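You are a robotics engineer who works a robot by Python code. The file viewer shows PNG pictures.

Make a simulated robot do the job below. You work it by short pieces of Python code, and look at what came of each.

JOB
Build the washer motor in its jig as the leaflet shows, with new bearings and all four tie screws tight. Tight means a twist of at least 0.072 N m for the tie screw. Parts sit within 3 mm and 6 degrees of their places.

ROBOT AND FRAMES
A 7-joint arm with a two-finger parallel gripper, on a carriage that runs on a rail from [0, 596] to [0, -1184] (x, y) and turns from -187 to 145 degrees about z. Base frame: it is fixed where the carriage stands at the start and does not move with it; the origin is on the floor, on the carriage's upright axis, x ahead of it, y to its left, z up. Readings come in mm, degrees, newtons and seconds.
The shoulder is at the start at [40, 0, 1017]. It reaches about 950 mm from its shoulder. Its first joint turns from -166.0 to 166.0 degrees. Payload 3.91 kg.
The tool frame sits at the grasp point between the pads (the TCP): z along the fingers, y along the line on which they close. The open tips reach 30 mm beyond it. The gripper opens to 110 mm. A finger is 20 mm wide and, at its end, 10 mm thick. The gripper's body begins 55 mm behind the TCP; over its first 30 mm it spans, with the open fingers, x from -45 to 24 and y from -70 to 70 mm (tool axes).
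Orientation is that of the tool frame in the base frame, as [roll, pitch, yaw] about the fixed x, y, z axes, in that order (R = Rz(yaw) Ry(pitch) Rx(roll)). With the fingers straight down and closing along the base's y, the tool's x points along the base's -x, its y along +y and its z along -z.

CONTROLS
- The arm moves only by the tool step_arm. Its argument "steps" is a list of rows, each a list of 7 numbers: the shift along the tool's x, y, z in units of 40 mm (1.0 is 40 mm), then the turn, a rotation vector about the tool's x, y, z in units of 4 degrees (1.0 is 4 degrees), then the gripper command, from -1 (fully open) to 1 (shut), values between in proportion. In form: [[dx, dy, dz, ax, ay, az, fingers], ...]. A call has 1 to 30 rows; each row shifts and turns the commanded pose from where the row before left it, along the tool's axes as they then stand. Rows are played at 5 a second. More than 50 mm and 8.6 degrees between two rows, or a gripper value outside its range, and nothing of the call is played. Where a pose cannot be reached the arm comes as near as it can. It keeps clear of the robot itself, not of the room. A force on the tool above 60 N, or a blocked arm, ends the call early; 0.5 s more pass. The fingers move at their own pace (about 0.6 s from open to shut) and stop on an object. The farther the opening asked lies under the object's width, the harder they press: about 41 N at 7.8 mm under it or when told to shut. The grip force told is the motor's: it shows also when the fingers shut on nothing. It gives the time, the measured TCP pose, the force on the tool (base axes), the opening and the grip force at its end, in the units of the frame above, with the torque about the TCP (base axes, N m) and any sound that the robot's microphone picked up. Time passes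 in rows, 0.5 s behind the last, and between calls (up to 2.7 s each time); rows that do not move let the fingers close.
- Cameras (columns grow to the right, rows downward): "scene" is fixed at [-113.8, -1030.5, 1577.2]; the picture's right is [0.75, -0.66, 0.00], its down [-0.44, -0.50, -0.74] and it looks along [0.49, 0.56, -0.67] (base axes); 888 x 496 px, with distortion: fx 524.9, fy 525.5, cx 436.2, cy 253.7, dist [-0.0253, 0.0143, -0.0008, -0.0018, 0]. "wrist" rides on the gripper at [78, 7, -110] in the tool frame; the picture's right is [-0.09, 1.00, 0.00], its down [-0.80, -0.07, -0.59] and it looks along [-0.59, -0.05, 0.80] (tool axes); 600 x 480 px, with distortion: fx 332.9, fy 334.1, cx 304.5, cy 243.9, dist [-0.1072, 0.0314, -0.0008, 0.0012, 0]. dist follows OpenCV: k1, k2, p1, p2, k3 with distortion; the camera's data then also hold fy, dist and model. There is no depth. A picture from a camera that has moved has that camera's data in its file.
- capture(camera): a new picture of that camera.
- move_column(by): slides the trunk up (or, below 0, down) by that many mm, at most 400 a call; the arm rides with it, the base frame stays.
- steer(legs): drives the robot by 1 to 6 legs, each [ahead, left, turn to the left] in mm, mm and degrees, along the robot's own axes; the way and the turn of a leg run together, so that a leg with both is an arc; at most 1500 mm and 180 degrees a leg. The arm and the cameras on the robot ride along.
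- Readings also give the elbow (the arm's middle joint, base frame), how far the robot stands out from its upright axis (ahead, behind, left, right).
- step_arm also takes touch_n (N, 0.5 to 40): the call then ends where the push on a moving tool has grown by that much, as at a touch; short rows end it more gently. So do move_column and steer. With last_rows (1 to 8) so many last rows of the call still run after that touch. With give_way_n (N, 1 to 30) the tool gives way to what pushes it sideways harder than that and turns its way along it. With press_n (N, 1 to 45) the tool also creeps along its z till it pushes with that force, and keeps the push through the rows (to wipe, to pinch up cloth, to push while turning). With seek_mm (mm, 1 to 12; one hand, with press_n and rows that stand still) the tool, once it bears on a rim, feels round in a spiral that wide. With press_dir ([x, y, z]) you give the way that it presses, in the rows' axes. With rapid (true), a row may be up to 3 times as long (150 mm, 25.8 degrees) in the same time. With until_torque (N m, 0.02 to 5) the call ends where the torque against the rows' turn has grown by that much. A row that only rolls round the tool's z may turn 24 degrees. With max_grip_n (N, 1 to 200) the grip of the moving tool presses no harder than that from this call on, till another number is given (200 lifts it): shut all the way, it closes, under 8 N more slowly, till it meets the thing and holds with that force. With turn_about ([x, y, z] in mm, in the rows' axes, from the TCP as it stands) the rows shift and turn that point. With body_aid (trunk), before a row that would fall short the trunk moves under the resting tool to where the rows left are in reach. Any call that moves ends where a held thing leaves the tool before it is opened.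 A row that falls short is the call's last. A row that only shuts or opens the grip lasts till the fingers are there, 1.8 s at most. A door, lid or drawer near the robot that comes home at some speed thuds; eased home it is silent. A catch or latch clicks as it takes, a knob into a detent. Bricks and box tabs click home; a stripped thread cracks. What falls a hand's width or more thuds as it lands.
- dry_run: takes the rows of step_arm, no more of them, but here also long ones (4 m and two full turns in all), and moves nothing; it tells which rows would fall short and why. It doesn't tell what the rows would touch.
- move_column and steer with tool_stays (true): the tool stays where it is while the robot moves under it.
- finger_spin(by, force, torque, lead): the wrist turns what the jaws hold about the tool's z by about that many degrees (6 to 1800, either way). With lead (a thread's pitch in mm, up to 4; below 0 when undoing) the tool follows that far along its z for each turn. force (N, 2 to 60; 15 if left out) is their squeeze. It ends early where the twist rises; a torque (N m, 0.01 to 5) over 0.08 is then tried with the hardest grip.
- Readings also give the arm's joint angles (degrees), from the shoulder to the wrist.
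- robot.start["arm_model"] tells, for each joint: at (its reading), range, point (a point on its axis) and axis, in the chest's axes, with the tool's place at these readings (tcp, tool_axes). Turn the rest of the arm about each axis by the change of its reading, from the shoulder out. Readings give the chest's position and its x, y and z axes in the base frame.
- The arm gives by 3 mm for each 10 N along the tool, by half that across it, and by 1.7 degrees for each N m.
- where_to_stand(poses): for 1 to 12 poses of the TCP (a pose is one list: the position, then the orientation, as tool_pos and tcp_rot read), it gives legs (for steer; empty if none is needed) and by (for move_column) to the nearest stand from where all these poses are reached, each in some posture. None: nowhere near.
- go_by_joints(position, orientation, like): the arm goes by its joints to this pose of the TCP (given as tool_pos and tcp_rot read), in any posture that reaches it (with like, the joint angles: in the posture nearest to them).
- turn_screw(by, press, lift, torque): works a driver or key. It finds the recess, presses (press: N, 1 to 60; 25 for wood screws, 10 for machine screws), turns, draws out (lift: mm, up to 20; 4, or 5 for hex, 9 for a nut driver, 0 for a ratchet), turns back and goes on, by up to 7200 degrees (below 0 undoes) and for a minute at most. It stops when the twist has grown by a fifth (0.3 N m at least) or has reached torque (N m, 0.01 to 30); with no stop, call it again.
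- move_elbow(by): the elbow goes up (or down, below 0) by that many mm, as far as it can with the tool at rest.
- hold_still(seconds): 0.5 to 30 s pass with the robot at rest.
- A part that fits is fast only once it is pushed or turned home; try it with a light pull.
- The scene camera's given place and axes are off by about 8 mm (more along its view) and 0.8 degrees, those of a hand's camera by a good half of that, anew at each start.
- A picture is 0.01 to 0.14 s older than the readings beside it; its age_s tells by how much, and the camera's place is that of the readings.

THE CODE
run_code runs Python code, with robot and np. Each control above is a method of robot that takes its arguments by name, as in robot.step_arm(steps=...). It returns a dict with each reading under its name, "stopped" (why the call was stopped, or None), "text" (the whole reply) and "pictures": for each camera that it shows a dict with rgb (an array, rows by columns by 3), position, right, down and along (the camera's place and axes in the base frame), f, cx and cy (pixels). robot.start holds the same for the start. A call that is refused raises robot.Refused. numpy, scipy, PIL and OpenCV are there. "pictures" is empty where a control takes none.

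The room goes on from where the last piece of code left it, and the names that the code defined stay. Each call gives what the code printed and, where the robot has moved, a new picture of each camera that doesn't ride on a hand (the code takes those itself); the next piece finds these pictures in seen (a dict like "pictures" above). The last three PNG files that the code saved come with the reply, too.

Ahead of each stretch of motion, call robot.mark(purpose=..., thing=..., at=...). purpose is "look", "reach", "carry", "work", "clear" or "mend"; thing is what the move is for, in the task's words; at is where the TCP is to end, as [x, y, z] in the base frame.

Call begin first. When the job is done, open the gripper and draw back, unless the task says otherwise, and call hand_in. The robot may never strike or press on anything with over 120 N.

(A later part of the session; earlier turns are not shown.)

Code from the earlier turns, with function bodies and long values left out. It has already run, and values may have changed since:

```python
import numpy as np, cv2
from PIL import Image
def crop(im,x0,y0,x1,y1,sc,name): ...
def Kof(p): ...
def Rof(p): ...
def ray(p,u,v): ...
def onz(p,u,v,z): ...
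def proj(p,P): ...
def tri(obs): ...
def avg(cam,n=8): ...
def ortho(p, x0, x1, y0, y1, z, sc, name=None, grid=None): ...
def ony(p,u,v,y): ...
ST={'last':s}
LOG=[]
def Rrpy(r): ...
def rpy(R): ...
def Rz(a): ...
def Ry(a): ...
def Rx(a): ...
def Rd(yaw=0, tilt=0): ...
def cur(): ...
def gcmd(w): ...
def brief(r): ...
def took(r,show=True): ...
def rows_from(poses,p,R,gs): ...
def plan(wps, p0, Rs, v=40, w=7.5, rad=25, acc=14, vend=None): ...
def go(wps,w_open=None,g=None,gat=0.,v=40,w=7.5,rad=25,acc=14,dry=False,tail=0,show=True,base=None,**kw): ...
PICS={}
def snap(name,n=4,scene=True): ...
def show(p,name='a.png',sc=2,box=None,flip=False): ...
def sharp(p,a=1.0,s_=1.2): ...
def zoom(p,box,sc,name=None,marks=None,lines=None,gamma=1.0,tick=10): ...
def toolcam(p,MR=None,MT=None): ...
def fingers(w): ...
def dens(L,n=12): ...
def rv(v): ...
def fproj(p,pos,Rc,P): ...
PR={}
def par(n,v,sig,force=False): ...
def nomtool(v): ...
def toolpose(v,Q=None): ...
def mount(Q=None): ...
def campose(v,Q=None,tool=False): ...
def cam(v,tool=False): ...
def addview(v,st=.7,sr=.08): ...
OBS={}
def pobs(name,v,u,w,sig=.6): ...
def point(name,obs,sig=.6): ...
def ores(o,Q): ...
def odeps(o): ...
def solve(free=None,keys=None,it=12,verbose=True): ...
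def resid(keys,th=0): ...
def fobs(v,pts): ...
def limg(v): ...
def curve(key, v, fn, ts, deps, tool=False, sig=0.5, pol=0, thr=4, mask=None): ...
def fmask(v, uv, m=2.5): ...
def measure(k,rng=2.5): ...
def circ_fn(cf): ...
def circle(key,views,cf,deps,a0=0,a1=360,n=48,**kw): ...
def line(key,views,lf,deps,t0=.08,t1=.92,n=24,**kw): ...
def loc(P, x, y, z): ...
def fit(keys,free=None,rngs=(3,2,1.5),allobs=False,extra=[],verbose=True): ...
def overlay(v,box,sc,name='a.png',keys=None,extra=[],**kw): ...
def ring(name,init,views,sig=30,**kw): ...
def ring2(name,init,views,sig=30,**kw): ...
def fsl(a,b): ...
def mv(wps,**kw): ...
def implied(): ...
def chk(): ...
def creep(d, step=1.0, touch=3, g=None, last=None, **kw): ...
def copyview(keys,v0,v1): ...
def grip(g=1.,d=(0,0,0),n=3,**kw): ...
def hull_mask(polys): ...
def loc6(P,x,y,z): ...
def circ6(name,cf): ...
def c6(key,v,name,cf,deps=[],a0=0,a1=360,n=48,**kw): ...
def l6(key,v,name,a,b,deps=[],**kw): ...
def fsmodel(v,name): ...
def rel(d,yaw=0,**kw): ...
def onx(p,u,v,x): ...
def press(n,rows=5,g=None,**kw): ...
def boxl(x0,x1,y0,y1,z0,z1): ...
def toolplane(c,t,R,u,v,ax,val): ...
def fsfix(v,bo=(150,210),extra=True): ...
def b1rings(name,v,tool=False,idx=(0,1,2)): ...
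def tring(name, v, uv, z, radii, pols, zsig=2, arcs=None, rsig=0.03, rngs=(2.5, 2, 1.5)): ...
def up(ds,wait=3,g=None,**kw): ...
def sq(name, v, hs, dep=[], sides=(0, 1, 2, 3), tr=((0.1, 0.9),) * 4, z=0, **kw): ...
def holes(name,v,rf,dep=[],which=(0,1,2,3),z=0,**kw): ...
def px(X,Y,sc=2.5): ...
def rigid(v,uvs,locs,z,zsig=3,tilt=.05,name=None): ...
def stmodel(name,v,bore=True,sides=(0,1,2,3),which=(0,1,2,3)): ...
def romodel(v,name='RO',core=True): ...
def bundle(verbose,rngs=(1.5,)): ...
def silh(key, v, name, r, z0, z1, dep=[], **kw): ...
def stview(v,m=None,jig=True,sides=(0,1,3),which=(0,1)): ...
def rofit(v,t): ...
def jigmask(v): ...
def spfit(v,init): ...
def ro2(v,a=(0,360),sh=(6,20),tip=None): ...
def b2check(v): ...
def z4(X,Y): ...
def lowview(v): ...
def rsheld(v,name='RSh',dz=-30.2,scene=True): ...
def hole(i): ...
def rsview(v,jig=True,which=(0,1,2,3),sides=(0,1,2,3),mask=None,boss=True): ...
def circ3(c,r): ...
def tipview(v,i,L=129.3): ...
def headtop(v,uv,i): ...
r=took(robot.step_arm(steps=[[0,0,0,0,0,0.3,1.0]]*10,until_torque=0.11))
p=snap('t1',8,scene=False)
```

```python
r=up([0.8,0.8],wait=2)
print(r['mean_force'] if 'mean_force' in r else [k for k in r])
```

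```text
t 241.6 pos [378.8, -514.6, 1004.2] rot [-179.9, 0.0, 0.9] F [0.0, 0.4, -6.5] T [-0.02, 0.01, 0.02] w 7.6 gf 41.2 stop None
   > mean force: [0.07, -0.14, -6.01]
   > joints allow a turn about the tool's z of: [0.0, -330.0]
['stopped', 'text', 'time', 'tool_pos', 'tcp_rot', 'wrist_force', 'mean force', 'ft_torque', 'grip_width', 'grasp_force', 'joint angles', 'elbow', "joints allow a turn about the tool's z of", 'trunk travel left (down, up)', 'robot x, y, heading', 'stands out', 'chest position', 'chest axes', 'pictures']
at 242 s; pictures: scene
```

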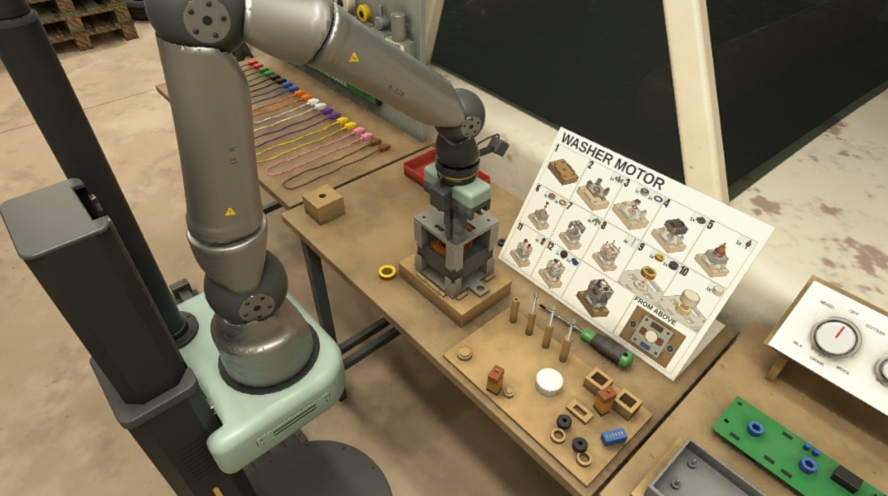

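```python
g=gcmd(15.1)
rows=[[0,0,1.6/40,0,0,0,1.0],[0,0,0,0,0,0,g],[0,0,0,0,0,0,g],[0,0,0,0,0,-17.6/8,g],[0,0,0,0,0,-17.6/8,g]]
r=took(robot.step_arm(steps=rows));ST['g']=g
p=snap('t2',12,scene=False)
a=zoom(PICS['t0'],(288,186,318,216),22,None,tick=2,gamma=0.8);b=zoom(p,(288,186,318,216),22,None,tick=2,gamma=0.8)
Image.fromarray(np.hstack([a,b])).save('a.png')
```

```text
t 243.0 pos [379.1, -514.8, 1004.5] rot [180.0, -0.1, 18.7] F [-0.1, -0.8, -0.9] T [-0.01, 0.0, 0.0] w 14.8 gf 0.1 stop None
   > joints allow a turn about the tool's z of: [20.0, -320.0]
at 243 s; pictures: scene, a.png
```

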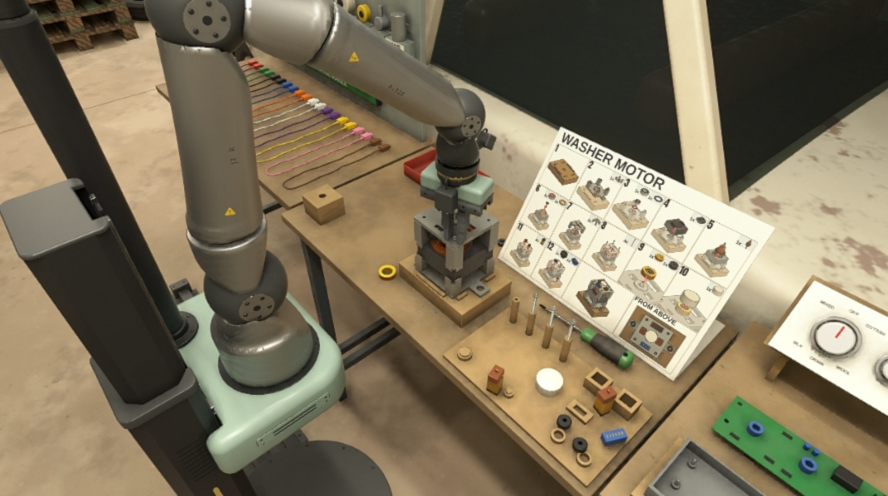

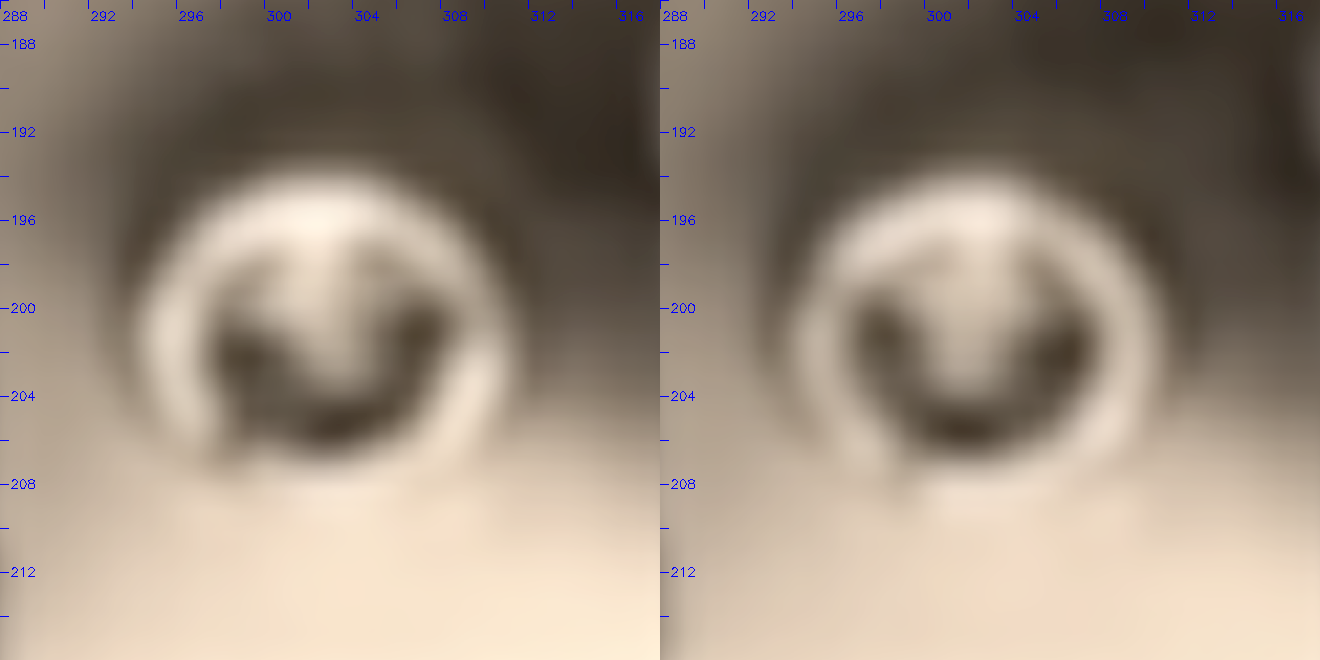

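```python
def roll(deg,per=24,g=None,pre=0,**kw):
    g=ST['g'] if g is None else g
    n=int(np.ceil(abs(deg)/per-1e-6))
    rows=[[0,0,0,0,0,0,g]]*pre+[[0,0,0,0,0,deg/n/4,g]]*n
    r=took(robot.step_arm(steps=rows,**kw));ST['g']=g;print('   q7',r['joint angles'][6]);return r
rows=[[0,0,0,0,0,-23/4,gcmd(15.1)]]*9+[[0,0,0,0,0,0,1.0]]*2
r=took(robot.step_arm(steps=rows));ST['g']=1.0;print(r['joint angles'])
r=roll(60,4,until_torque=0.06)
```

```text
t 245.9 pos [378.5, -514.9, 1004.3] rot [-179.9, 0.3, -134.2] F [-0.8, 0.1, 0.0] T [0.0, 0.0, 0.04] w 7.5 gf 40.3 stop None
   > mean force: [-0.39, 0.19, 0.46]
   > joints allow a turn about the tool's z of: [230.0, -110.0]
[12.2, 0.6, -2.2, 127.4, 0.2, 51.9, -60.2]
t 249.3 pos [378.5, -514.6, 1004.2] rot [180.0, 0.1, 165.5] F [0.3, -0.4, 0.5] T [0.07, -0.03, 0.02] w 7.5 gf 40.8 stop None
   > joints allow a turn about the tool's z of: [170.0, -170.0]
   q7 0.4
at 249 s; pictures: scene
```

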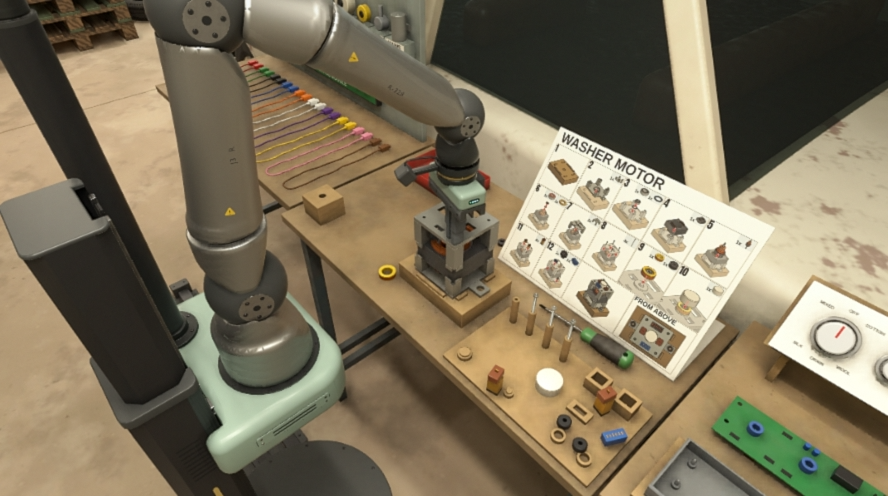

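```python
T=np.array([l['ft_torque'] for l in LOG if 'ft_torque' in l]);print(len(T),np.std(T[:,2]),np.mean(T[:,2]),T[-40:,2])
r=roll(160,10,until_torque=0.08)
```

```text
94 0.03230348534188125 0.0003191489361702125 [ 0.03  0.02  0.01  0.01  0.    0.01  0.01 -0.03  0.02 -0.01  0.04  0.    0.05  0.01 -0.02 -0.01  0.   -0.01  0.02 -0.01  0.04 -0.01  0.    0.04 -0.01  0.
  0.04 -0.01  0.01  0.    0.01 -0.02  0.01  0.02 -0.02  0.02  0.02  0.    0.04  0.02]
t 253.3 pos [379.0, -514.5, 1004.2] rot [-180.0, 0.0, 30.3] F [-0.1, -0.9, 0.1] T [0.06, 0.03, -0.08] w 7.6 gf 40.3 stop stopped in row 14: the torque grew by the amount asked; the commanded pose is now the measured one
   > joints allow a turn about the tool's z of: [30.0, -300.0]
   > stopped in row 14: the torque grew by the amount asked; the commanded pose is now the measured one
   q7 135.7
at 253 s; pictures: scene
```

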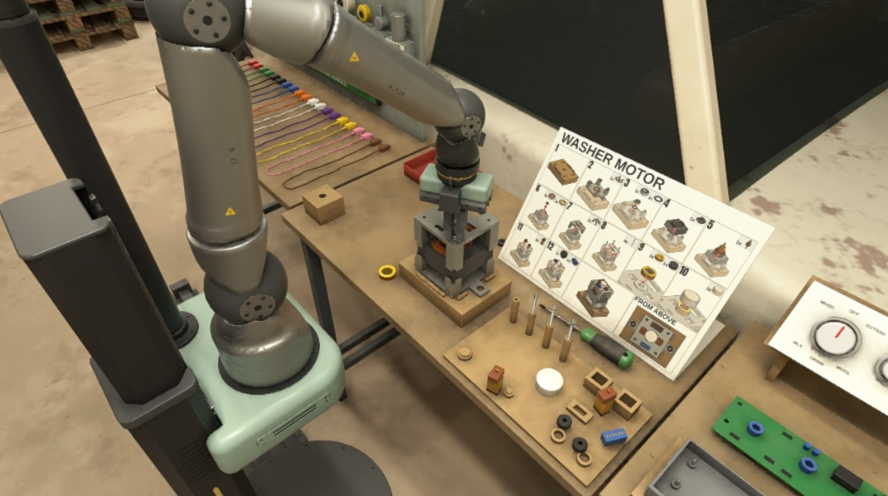

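```python
def tq(n=6):
    T=[];F=[]
    for i in range(n):
        r=robot.hold_still(seconds=0.5);T.append(r['ft_torque']);F.append(r['mean force'] if 'mean force' in r else r['wrist_force'])
    T=np.array(T);print('Tz',T[:,2],'mean',T.mean(0),'F',np.mean(F,0),'q7',r['joint angles'][6]);return T
T=tq(6)
print(LOG[-1]['text'])
```

```text
Tz [ 0.04 -0.03  0.04  0.01  0.01  0.02] mean [0.02 0.02 0.02] F [-0.17 -0.01  0.43] q7 135.6
time: 253.3
tool_pos: [379.0, -514.5, 1004.2]
tcp_rot: [-180.0, 0.0, 30.3]
wrist_force: [-0.1, -0.9, 0.1]
ft_torque: [0.06, 0.03, -0.08]
grip_width: 7.6
grasp_force: 40.3
joint angles: [10.1, 0.7, -4.2, 127.3, 0.1, 52.0, 135.7]
elbow: [82.2, -442.5, 1401.6]
joints allow a turn about the tool's z of: [30.0, -300.0]
trunk travel left (down, up): [-466.0, 124.0]
robot x, y, heading: [-3.5, -430.5, -0.0]
stands out: [475.0, 209.0, 1237.0, 964.0]
chest position: [-0.5, -430.4, 1021.4]
chest axes: [[1.0, 0.0042, 0.0], [-0.0042, 1.0, 0.0], [0.0, 0.0, 1.0]]
stopped in row 14: the torque grew by the amount asked; the commanded pose is now the measured one
at 256 s; pictures: scene
```

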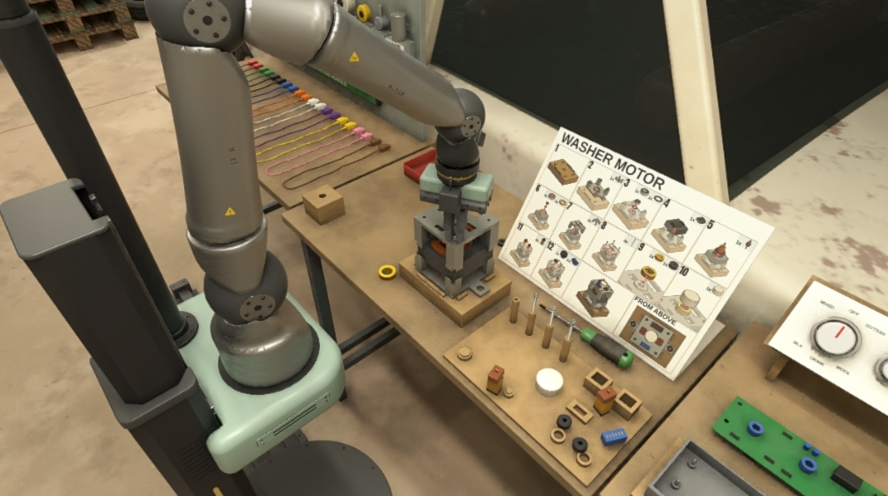

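```python
r=roll(10,2,until_torque=0.16)
T=tq(5)
```

```text
t 258.0 pos [379.1, -514.5, 1004.2] rot [179.9, 0.0, 20.3] F [0.8, -0.2, 0.1] T [0.02, -0.04, 0.03] w 7.5 gf 41.0 stop None
   > joints allow a turn about the tool's z of: [20.0, -310.0]
   q7 145.5
Tz [ 0.04  0.   -0.05 -0.02  0.02] mean [-0.01  0.01 -0.  ] F [ 0.02 -0.09  0.33] q7 145.6
at 261 s; pictures: scene
```

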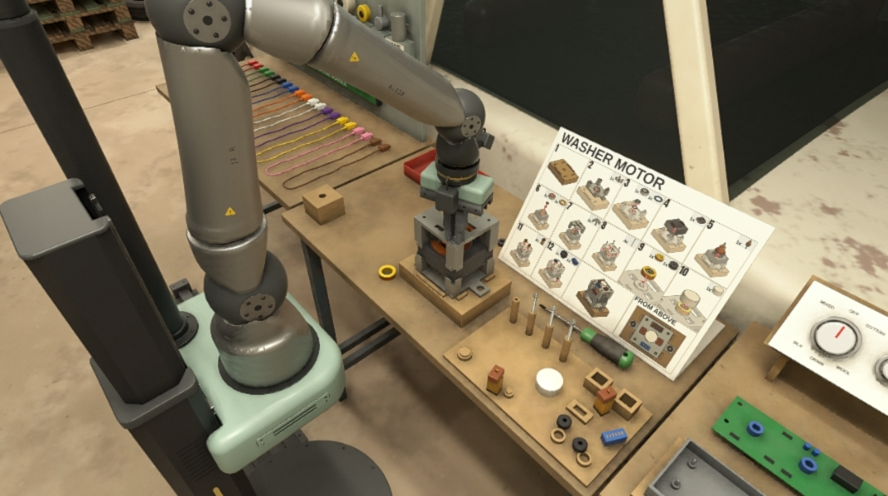

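```python
g=gcmd(15.1)
r=took(robot.step_arm(steps=[[0,0,0,0,0,0,g]]*2));ST['g']=g
p=snap('t3',16,scene=False)
a=zoom(PICS['t2'],(288,186,318,216),22,None,tick=2,gamma=0.8);b=zoom(p,(288,186,318,216),22,None,tick=2,gamma=0.8)
Image.fromarray(np.hstack([a,b])).save('a.png')
```

```text
t 261.3 pos [379.0, -514.5, 1004.2] rot [179.9, 0.0, 20.2] F [-0.3, 0.3, 0.1] T [0.02, 0.0, -0.04] w 14.4 gf 0.1 stop None
   > mean force: [0.1, -0.22, -0.03]
   > joints allow a turn about the tool's z of: [20.0, -310.0]
at 261 s; pictures: scene, a.png
```

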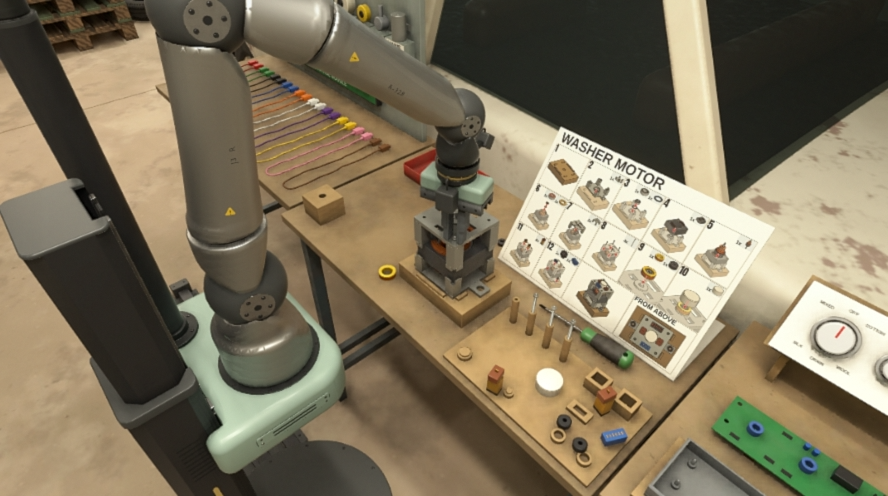

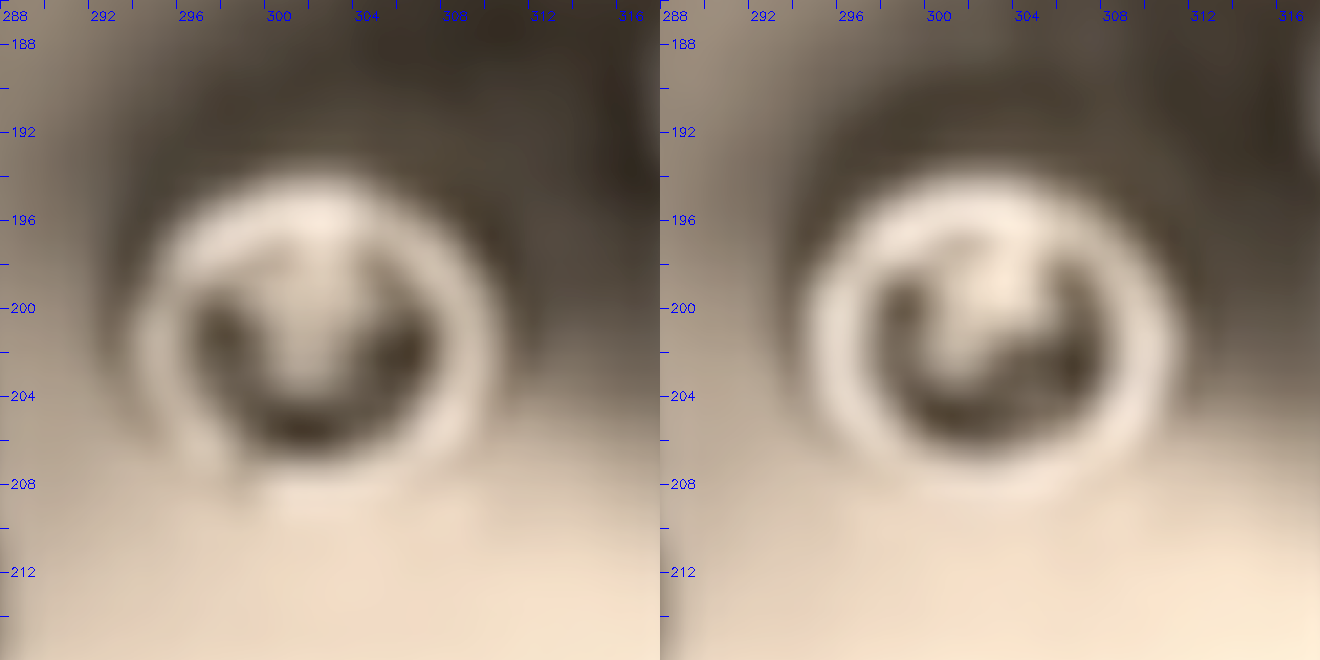

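```python
ks0=[k for k in OBS if k[1]=='s1j'];print(ks0)
for v in ['t0','t2','t3']:
    addview(v);ks=copyview(ks0,'s1j',v)
    fit(ks,free=['v_'+v],rngs=(4,2,1.5),verbose=False)
    print(v,toolpose(v)[0],PR['v_'+v])
for v in ['s1j','t0','t2','t3']:
    X=onz(cam(v),302.5,201.5,978.4)
    par('HD'+v,[*X,4.3],np.array([3,3,.001,.001]),force=True)
    k=circle('HD'+v,[v],lambda Q,v=v:Q['HD'+v],['HD'+v],pol=1,a0=-110,a1=70,n=24)
    fit(k,free=['HD'+v],rngs=(2,1.5),verbose=False)
    print(v,PR['HD'+v],PR['HD'+v][:3]-hole(0),headtop(v,proj(cam(v),PR['HD'+v][:3])[0],0))
overlay('t3',(280,180,325,222),20,'a.png')
```

```text
[('RS2s0', 's1j'), ('RS2h1', 's1j'), ('PEG', 's1j'), ('RS2s3', 's1j')]
t0 [ 378.45 -514.48 1003.73] [-0.6   1.62  0.56 -0.01  0.04  0.01]
t2 [ 378.65 -514.5  1003.91] [ 0.72  1.08  0.45 -0.04  0.05 -0.05]
t3 [ 378.48 -514.12 1003.75] [-0.18  1.25  0.07 -0.03  0.02  0.05]
s1j [ 378.37 -515.17  978.4     4.3 ] [-0.3  -0.29  4.59] [ 0.05 -0.21  5.2 ]
t0 [ 378.42 -515.02  978.4     4.3 ] [-0.25 -0.15  4.59] [ 0.02 -0.09  5.07]
t2 [ 377.99 -514.71  978.4     4.3 ] [-0.68  0.17  4.59] [-0.07  0.3   5.68]
t3 [ 378.31 -514.84  978.4     4.3 ] [-0.36  0.04  4.59] [-0.03  0.13  5.18]
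at 261 s; pictures: a.png
```

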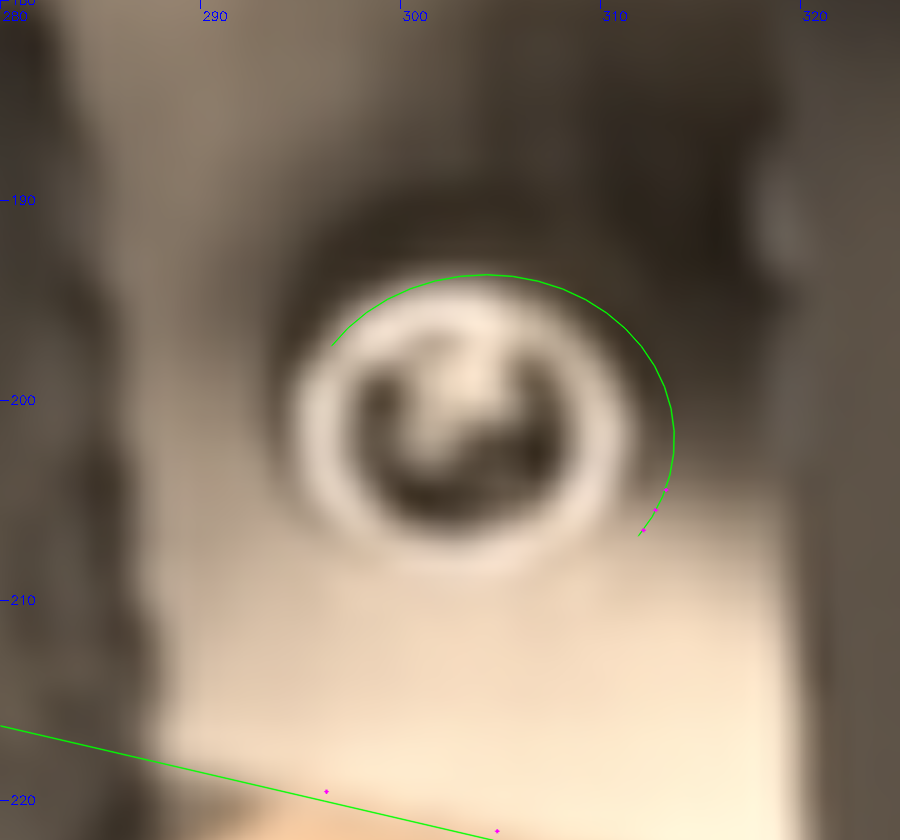

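```python
def headfit(v,uv,i,z=978.4,a=(-110,70)):
    X=onz(cam(v),*uv,z)
    par('HD'+v,[*X,4.1],np.array([3,3,.001,.001]),force=True)
    k=circle('HD'+v,[v],lambda Q,v=v:Q['HD'+v],['HD'+v],pol=-1,a0=a[0],a1=a[1],n=24)
    k2=circle('HD'+v,[v],lambda Q,v=v:Q['HD'+v],['HD'+v],pol=1,a0=a[0],a1=a[1],n=24)
    fit(k,free=['HD'+v],rngs=(2,1.5),verbose=False)
```

```text
at 261 s; pictures: none, as the robot has not moved
```

```python
def headfit(v,uv,i,z=978.4,a=(-60,100),r=4.1):
    X=onz(cam(v),*uv,z)
    par('HD'+v,[*X,r],np.array([3,3,.001,.001]),force=True)
    k=circle('HD'+v,[v],lambda Q,v=v:Q['HD'+v],['HD'+v],pol=-1,a0=a[0],a1=a[1],n=24)
    fit(k,free=['HD'+v],rngs=(2,1.5),verbose=False)
    return headtop(v,proj(cam(v),PR['HD'+v][:3])[0],i)
for v in ['s1j','t0','t2','t3']:
    print(v,headfit(v,(302.5,201.5),0),PR['HD'+v])
overlay('t3',(280,180,325,222),20,'a.png')
```

```text
s1j [-0.07  0.35  5.78] [ 377.92 -514.67  978.4     4.1 ]
t0 [-0.11  0.5   5.76] [ 377.91 -514.52  978.4     4.1 ]
t2 [-0.13  0.61  5.67] [ 377.93 -514.41  978.4     4.1 ]
t3 [-0.18  0.72  5.59] [ 377.93 -514.3   978.4     4.1 ]
at 261 s; pictures: a.png
```

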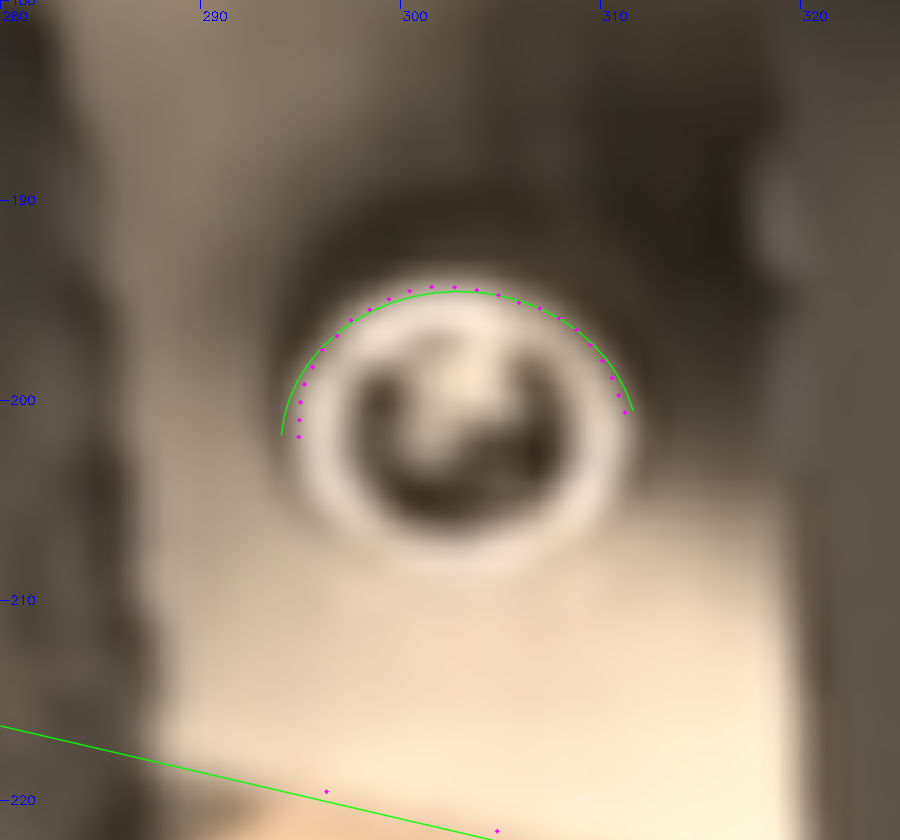

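```python
def platereg(va,vb,c,z=973.8,sc=4,half=(55,55),ctr=None):
    ctr=PR['RS2'][:2] if ctr is None else ctr
    A=[ortho(cam(v),ctr[0]-62,ctr[0]+62,ctr[1]-62,ctr[1]+62,z,sc) for v in(va,vb)]
    return A
A=platereg('t2','t3',None)
Image.fromarray(np.hstack(A)).resize((1984,992)).save('a.png')
def shift(a,b,box):
    x0,y0,x1,y1=box
    ga=cv2.cvtColor(a,cv2.COLOR_RGB2GRAY).astype(np.float32);gb=cv2.cvtColor(b,cv2.COLOR_RGB2GRAY).astype(np.float32)
    m=np.zeros(ga.shape,np.uint8);m[y0:y1,x0:x1]=255
    W=np.eye(2,3,dtype=np.float32)
    cc,W=cv2.findTransformECC(ga,gb,W,cv2.MOTION_TRANSLATION,(3,200,1e-6),m,1)
    return W[:,2],cc
def pbox(x,y,h,sc=4):
    ctr=PR['RS2'][:2];u=(ctr[1]+62-y)*sc;v=(ctr[0]+62-x)*sc;return [int(u-h*sc),int(v-h*sc),int(u+h*sc),int(v+h*sc)]
c=PR['RS2']
for nm,(x,y,h) in dict(h1=(*hole(1)[:2],6),slot=(c[0]-42,c[1],13),bw0=(c[0],c[1]-33,14),bw1=(c[0],c[1]+33,14),boss=(c[0],c[1],20),corner=(c[0]-55,c[1]+55,6),head=(hole(0)[0]-2,hole(0)[1],6)).items():
    print(nm,[np.round(shift(*platereg(a,b,None),pbox(x,y,h))[0]/4,2) for a,b in(('t0','t2'),('t2','t3'))])
```

```text
h1 [array([0.03, 0.08], dtype=float32), array([-0.04, -0.04], dtype=float32)]
slot [array([-0.01,  0.07], dtype=float32), array([-0.02, -0.04], dtype=float32)]
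bw0 [array([-0.03,  0.14], dtype=float32), array([-0.07, -0.15], dtype=float32)]
bw1 [array([-0.03,  0.12], dtype=float32), array([-0.11, -0.1 ], dtype=float32)]
boss [array([-0.05,  0.1 ], dtype=float32), array([ 0.12, -0.08], dtype=float32)]
corner [array([-0.15, -0.15], dtype=float32), array([-0.23, -0.07], dtype=float32)]
head [array([-0.06, -0.07], dtype=float32), array([-0.03, -0.03], dtype=float32)]
at 261 s; pictures: a.png
```

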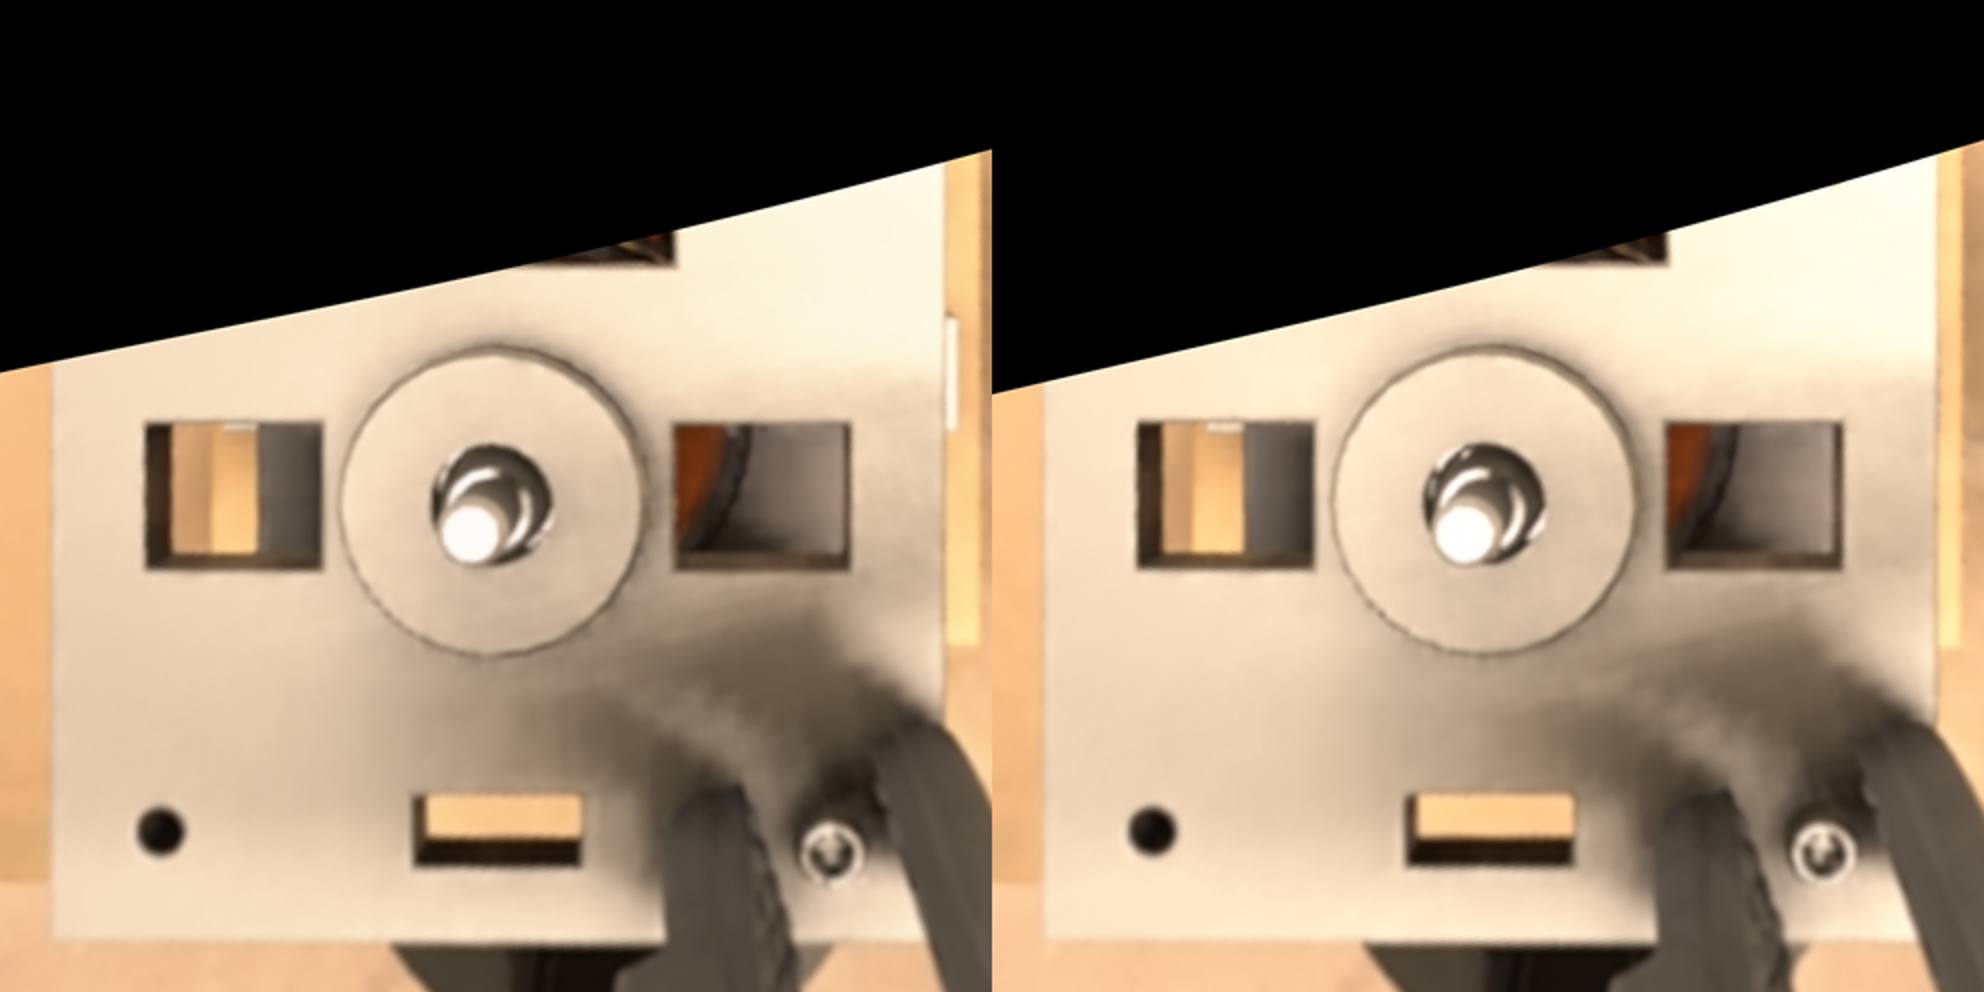

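```python
ims=[]
for v in ['s1','s1g','s1h','s1i','t1','t3']:
    print(v,toolpose(v)[0],PICS[v]['w'],'v_'+v in PR)
    ims.append(zoom(PICS[v],(282,175,322,225),14,None,tick=5,gamma=0.6))
Image.fromarray(np.vstack([np.hstack(ims[:3]),np.hstack(ims[3:])])).save('a.png')
show(PICS['s1'],'b.png',2)
```

```text
s1 [ 434.02 -623.57  952.31] 22.4 True
s1g [ 436.81 -623.91  936.84] 7.8 False
s1h [ 379.28 -515.48 1109.83] 7.8 True
s1i [ 379.13 -514.84 1005.13] 7.8 True
t1 [ 377.28 -515.2  1004.03] 7.7 False
t3 [ 378.48 -514.12 1003.75] 14.4 True
at 261 s; pictures: a.png, b.png
```

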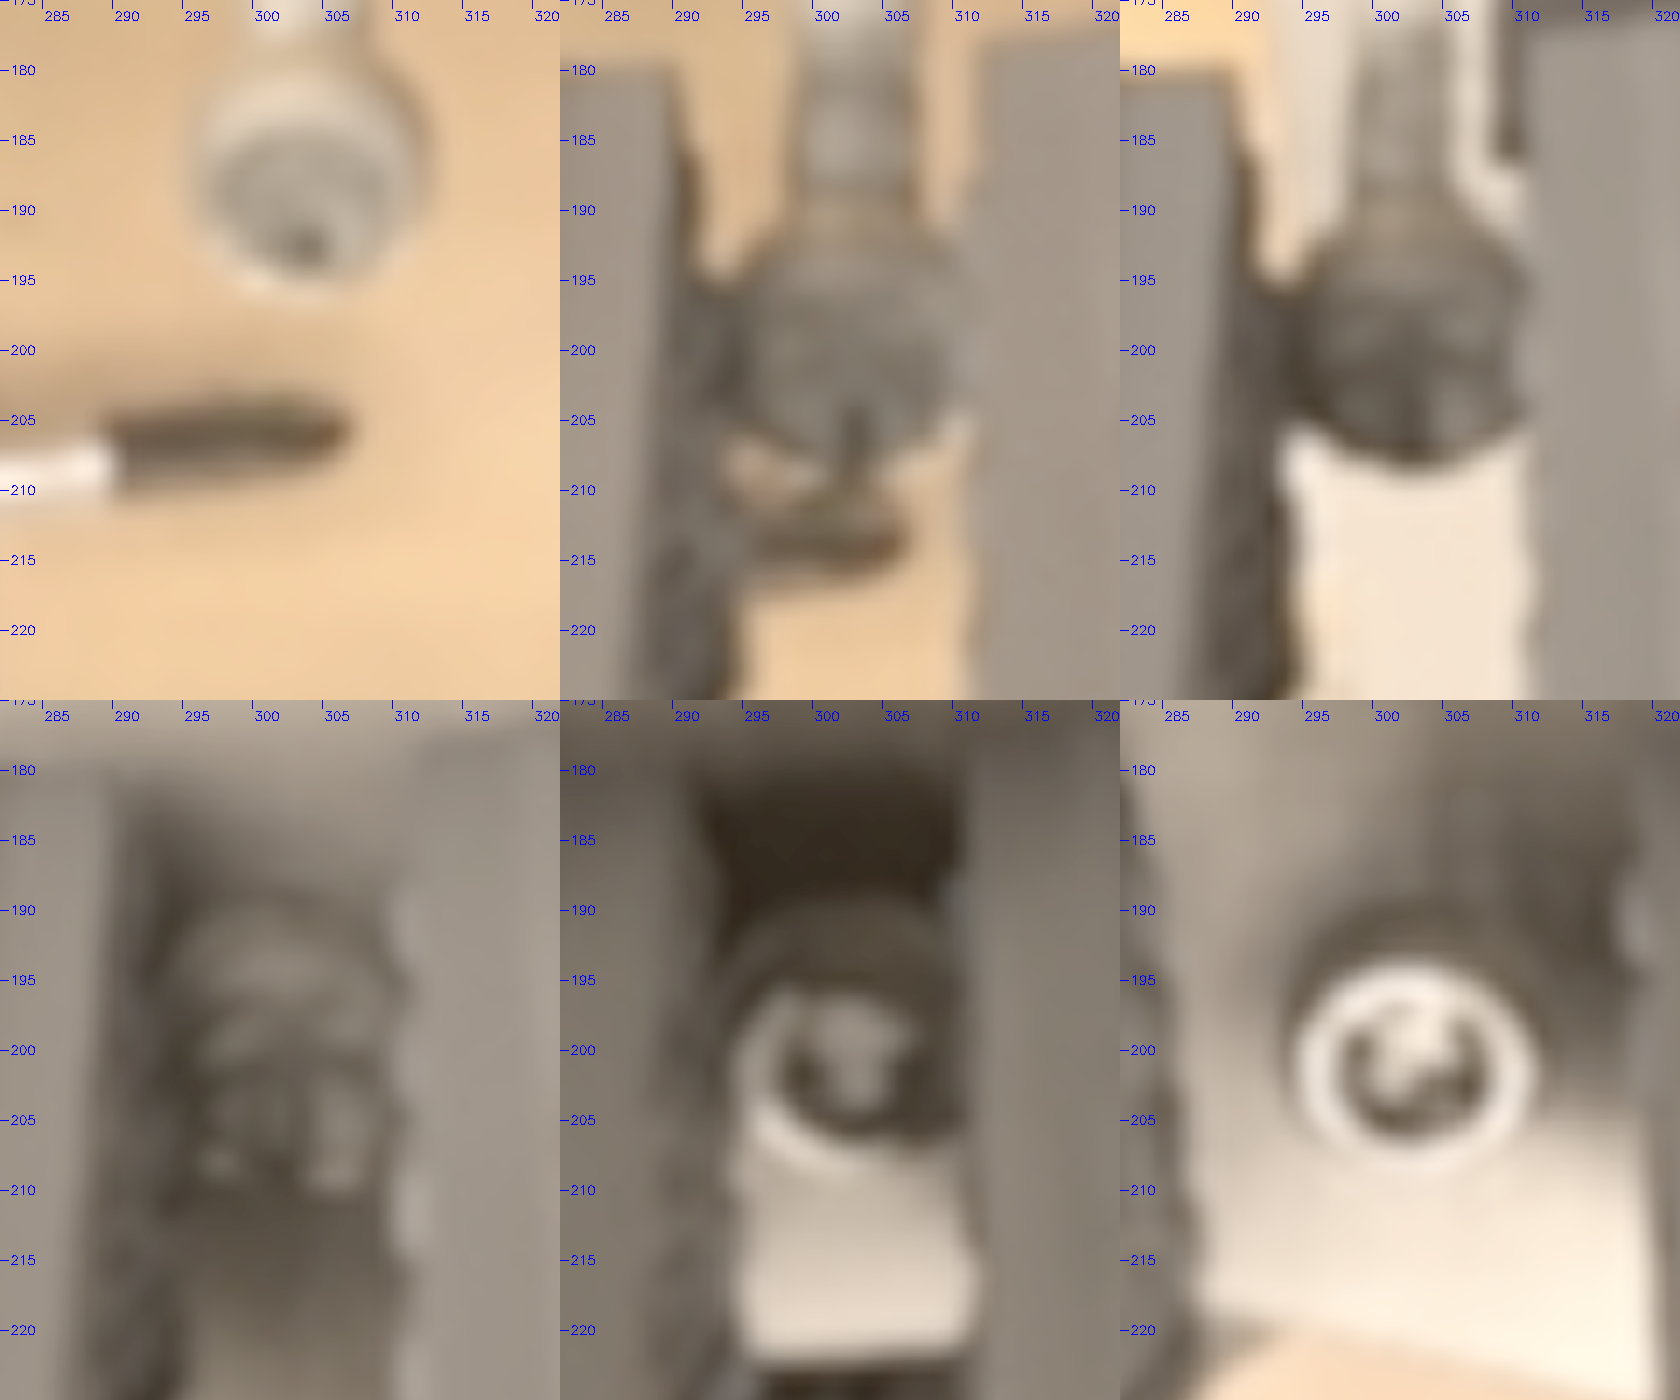

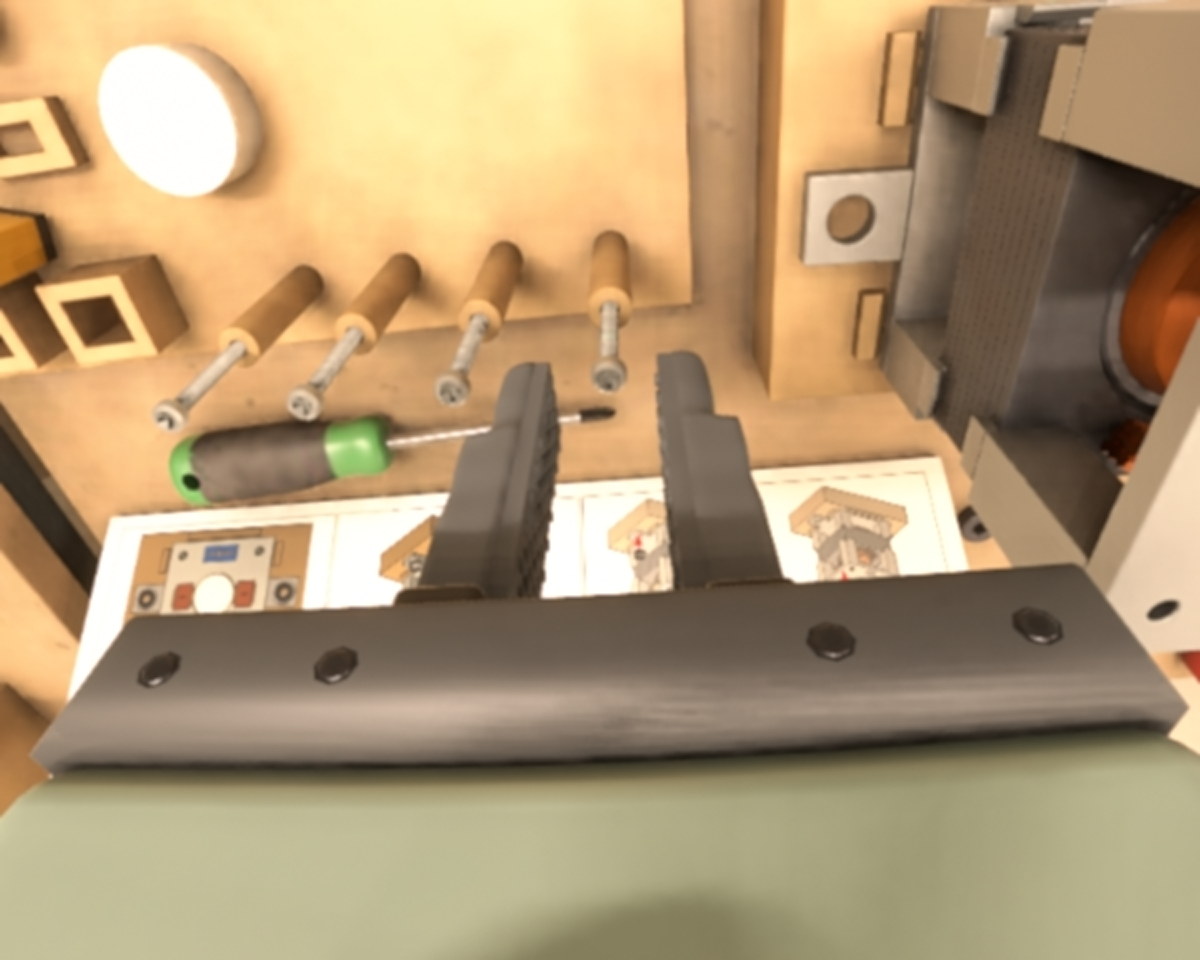

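```python
print([l['text'] for l in LOG if any(w in l.get('text','') for w in('sound','heard','click','crack'))][:2])
g=gcmd(15.1)
rows=[[0,0,-0.05/40,0,0,-22.5/4,g]]*10+[[0,0,0,0,0,0,g]]+[[0,0,0,0,0,0,1.0]]*3
r=took(robot.step_arm(steps=rows));ST['g']=1.0;print(r['joint angles'])
r=roll(225,12,until_torque=0.14)
```

```text
[]
t 264.7 pos [377.7, -514.9, 1003.7] rot [-180.0, 0.2, -114.7] F [-0.7, 0.0, -0.6] T [0.02, 0.04, 0.01] w 7.3 gf 40.9 stop None
   > mean force: [-0.2, 0.08, -0.06]
   > joints allow a turn about the tool's z of: [250.0, -90.0]
[11.1, 0.6, -3.3, 127.2, 0.3, 52.2, -79.8]
t 270.9 pos [377.6, -514.9, 1003.7] rot [-179.9, -0.3, 20.3] F [-0.5, 0.5, 0.0] T [0.01, 0.01, 0.09] w 7.2 gf 40.8 stop None
   > joints allow a turn about the tool's z of: [20.0, -310.0]
   q7 145.3
at 271 s; pictures: scene
```

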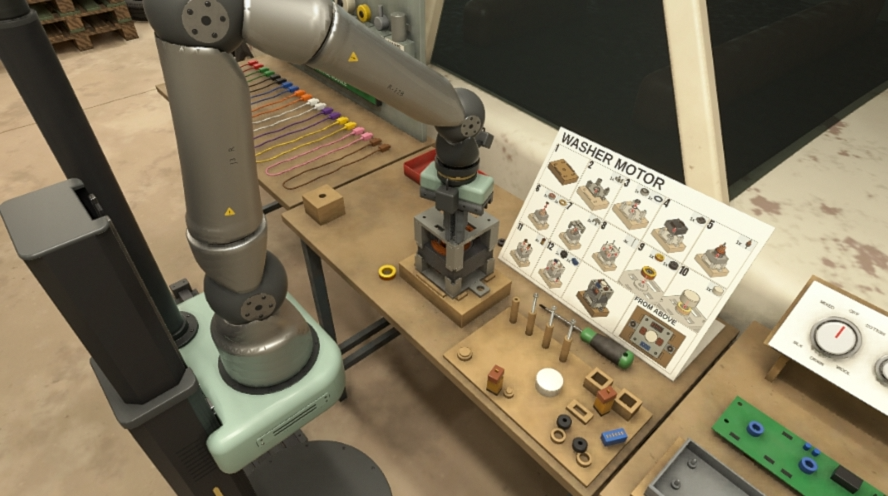

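```python
T=tq(4)
g=gcmd(15.1)
r=took(robot.step_arm(steps=[[0,0,0,0,0,0,g]]*2));ST['g']=g
p=snap('t4',16,scene=False)
a=zoom(PICS['t3'],(288,186,318,216),22,None,tick=2,gamma=0.8);b=zoom(p,(288,186,318,216),22,None,tick=2,gamma=0.8)
Image.fromarray(np.hstack([a,b])).save('a.png')
for v in ['t4']:
    addview(v);ks=copyview(ks0,'s1j',v)
    fit(ks,free=['v_'+v],rngs=(4,2,1.5),verbose=False)
    print(v,toolpose(v)[0],PR['v_'+v]);print(v,headfit(v,(302.5,201.5),0),PR['HD'+v])
```

```text
Tz [-0.02 -0.03 -0.01 -0.02] mean [-0.04 -0.01 -0.02] F [-0.2   0.67  0.31] q7 145.3
t 273.6 pos [377.6, -514.8, 1003.8] rot [-179.9, -0.3, 20.3] F [0.5, 0.9, 1.2] T [-0.02, 0.01, -0.01] w 15.4 gf 0.1 stop None
   > mean force: [-0.2, 0.01, 0.15]
   > joints allow a turn about the tool's z of: [20.0, -310.0]
t4 [ 378.18 -514.08 1004.64] [ 0.06  0.64  0.73 -0.01 -0.02  0.06]
t4 [-0.18  0.68  5.41] [ 378.04 -514.31  978.4     4.1 ]
at 274 s; pictures: scene, a.png
```

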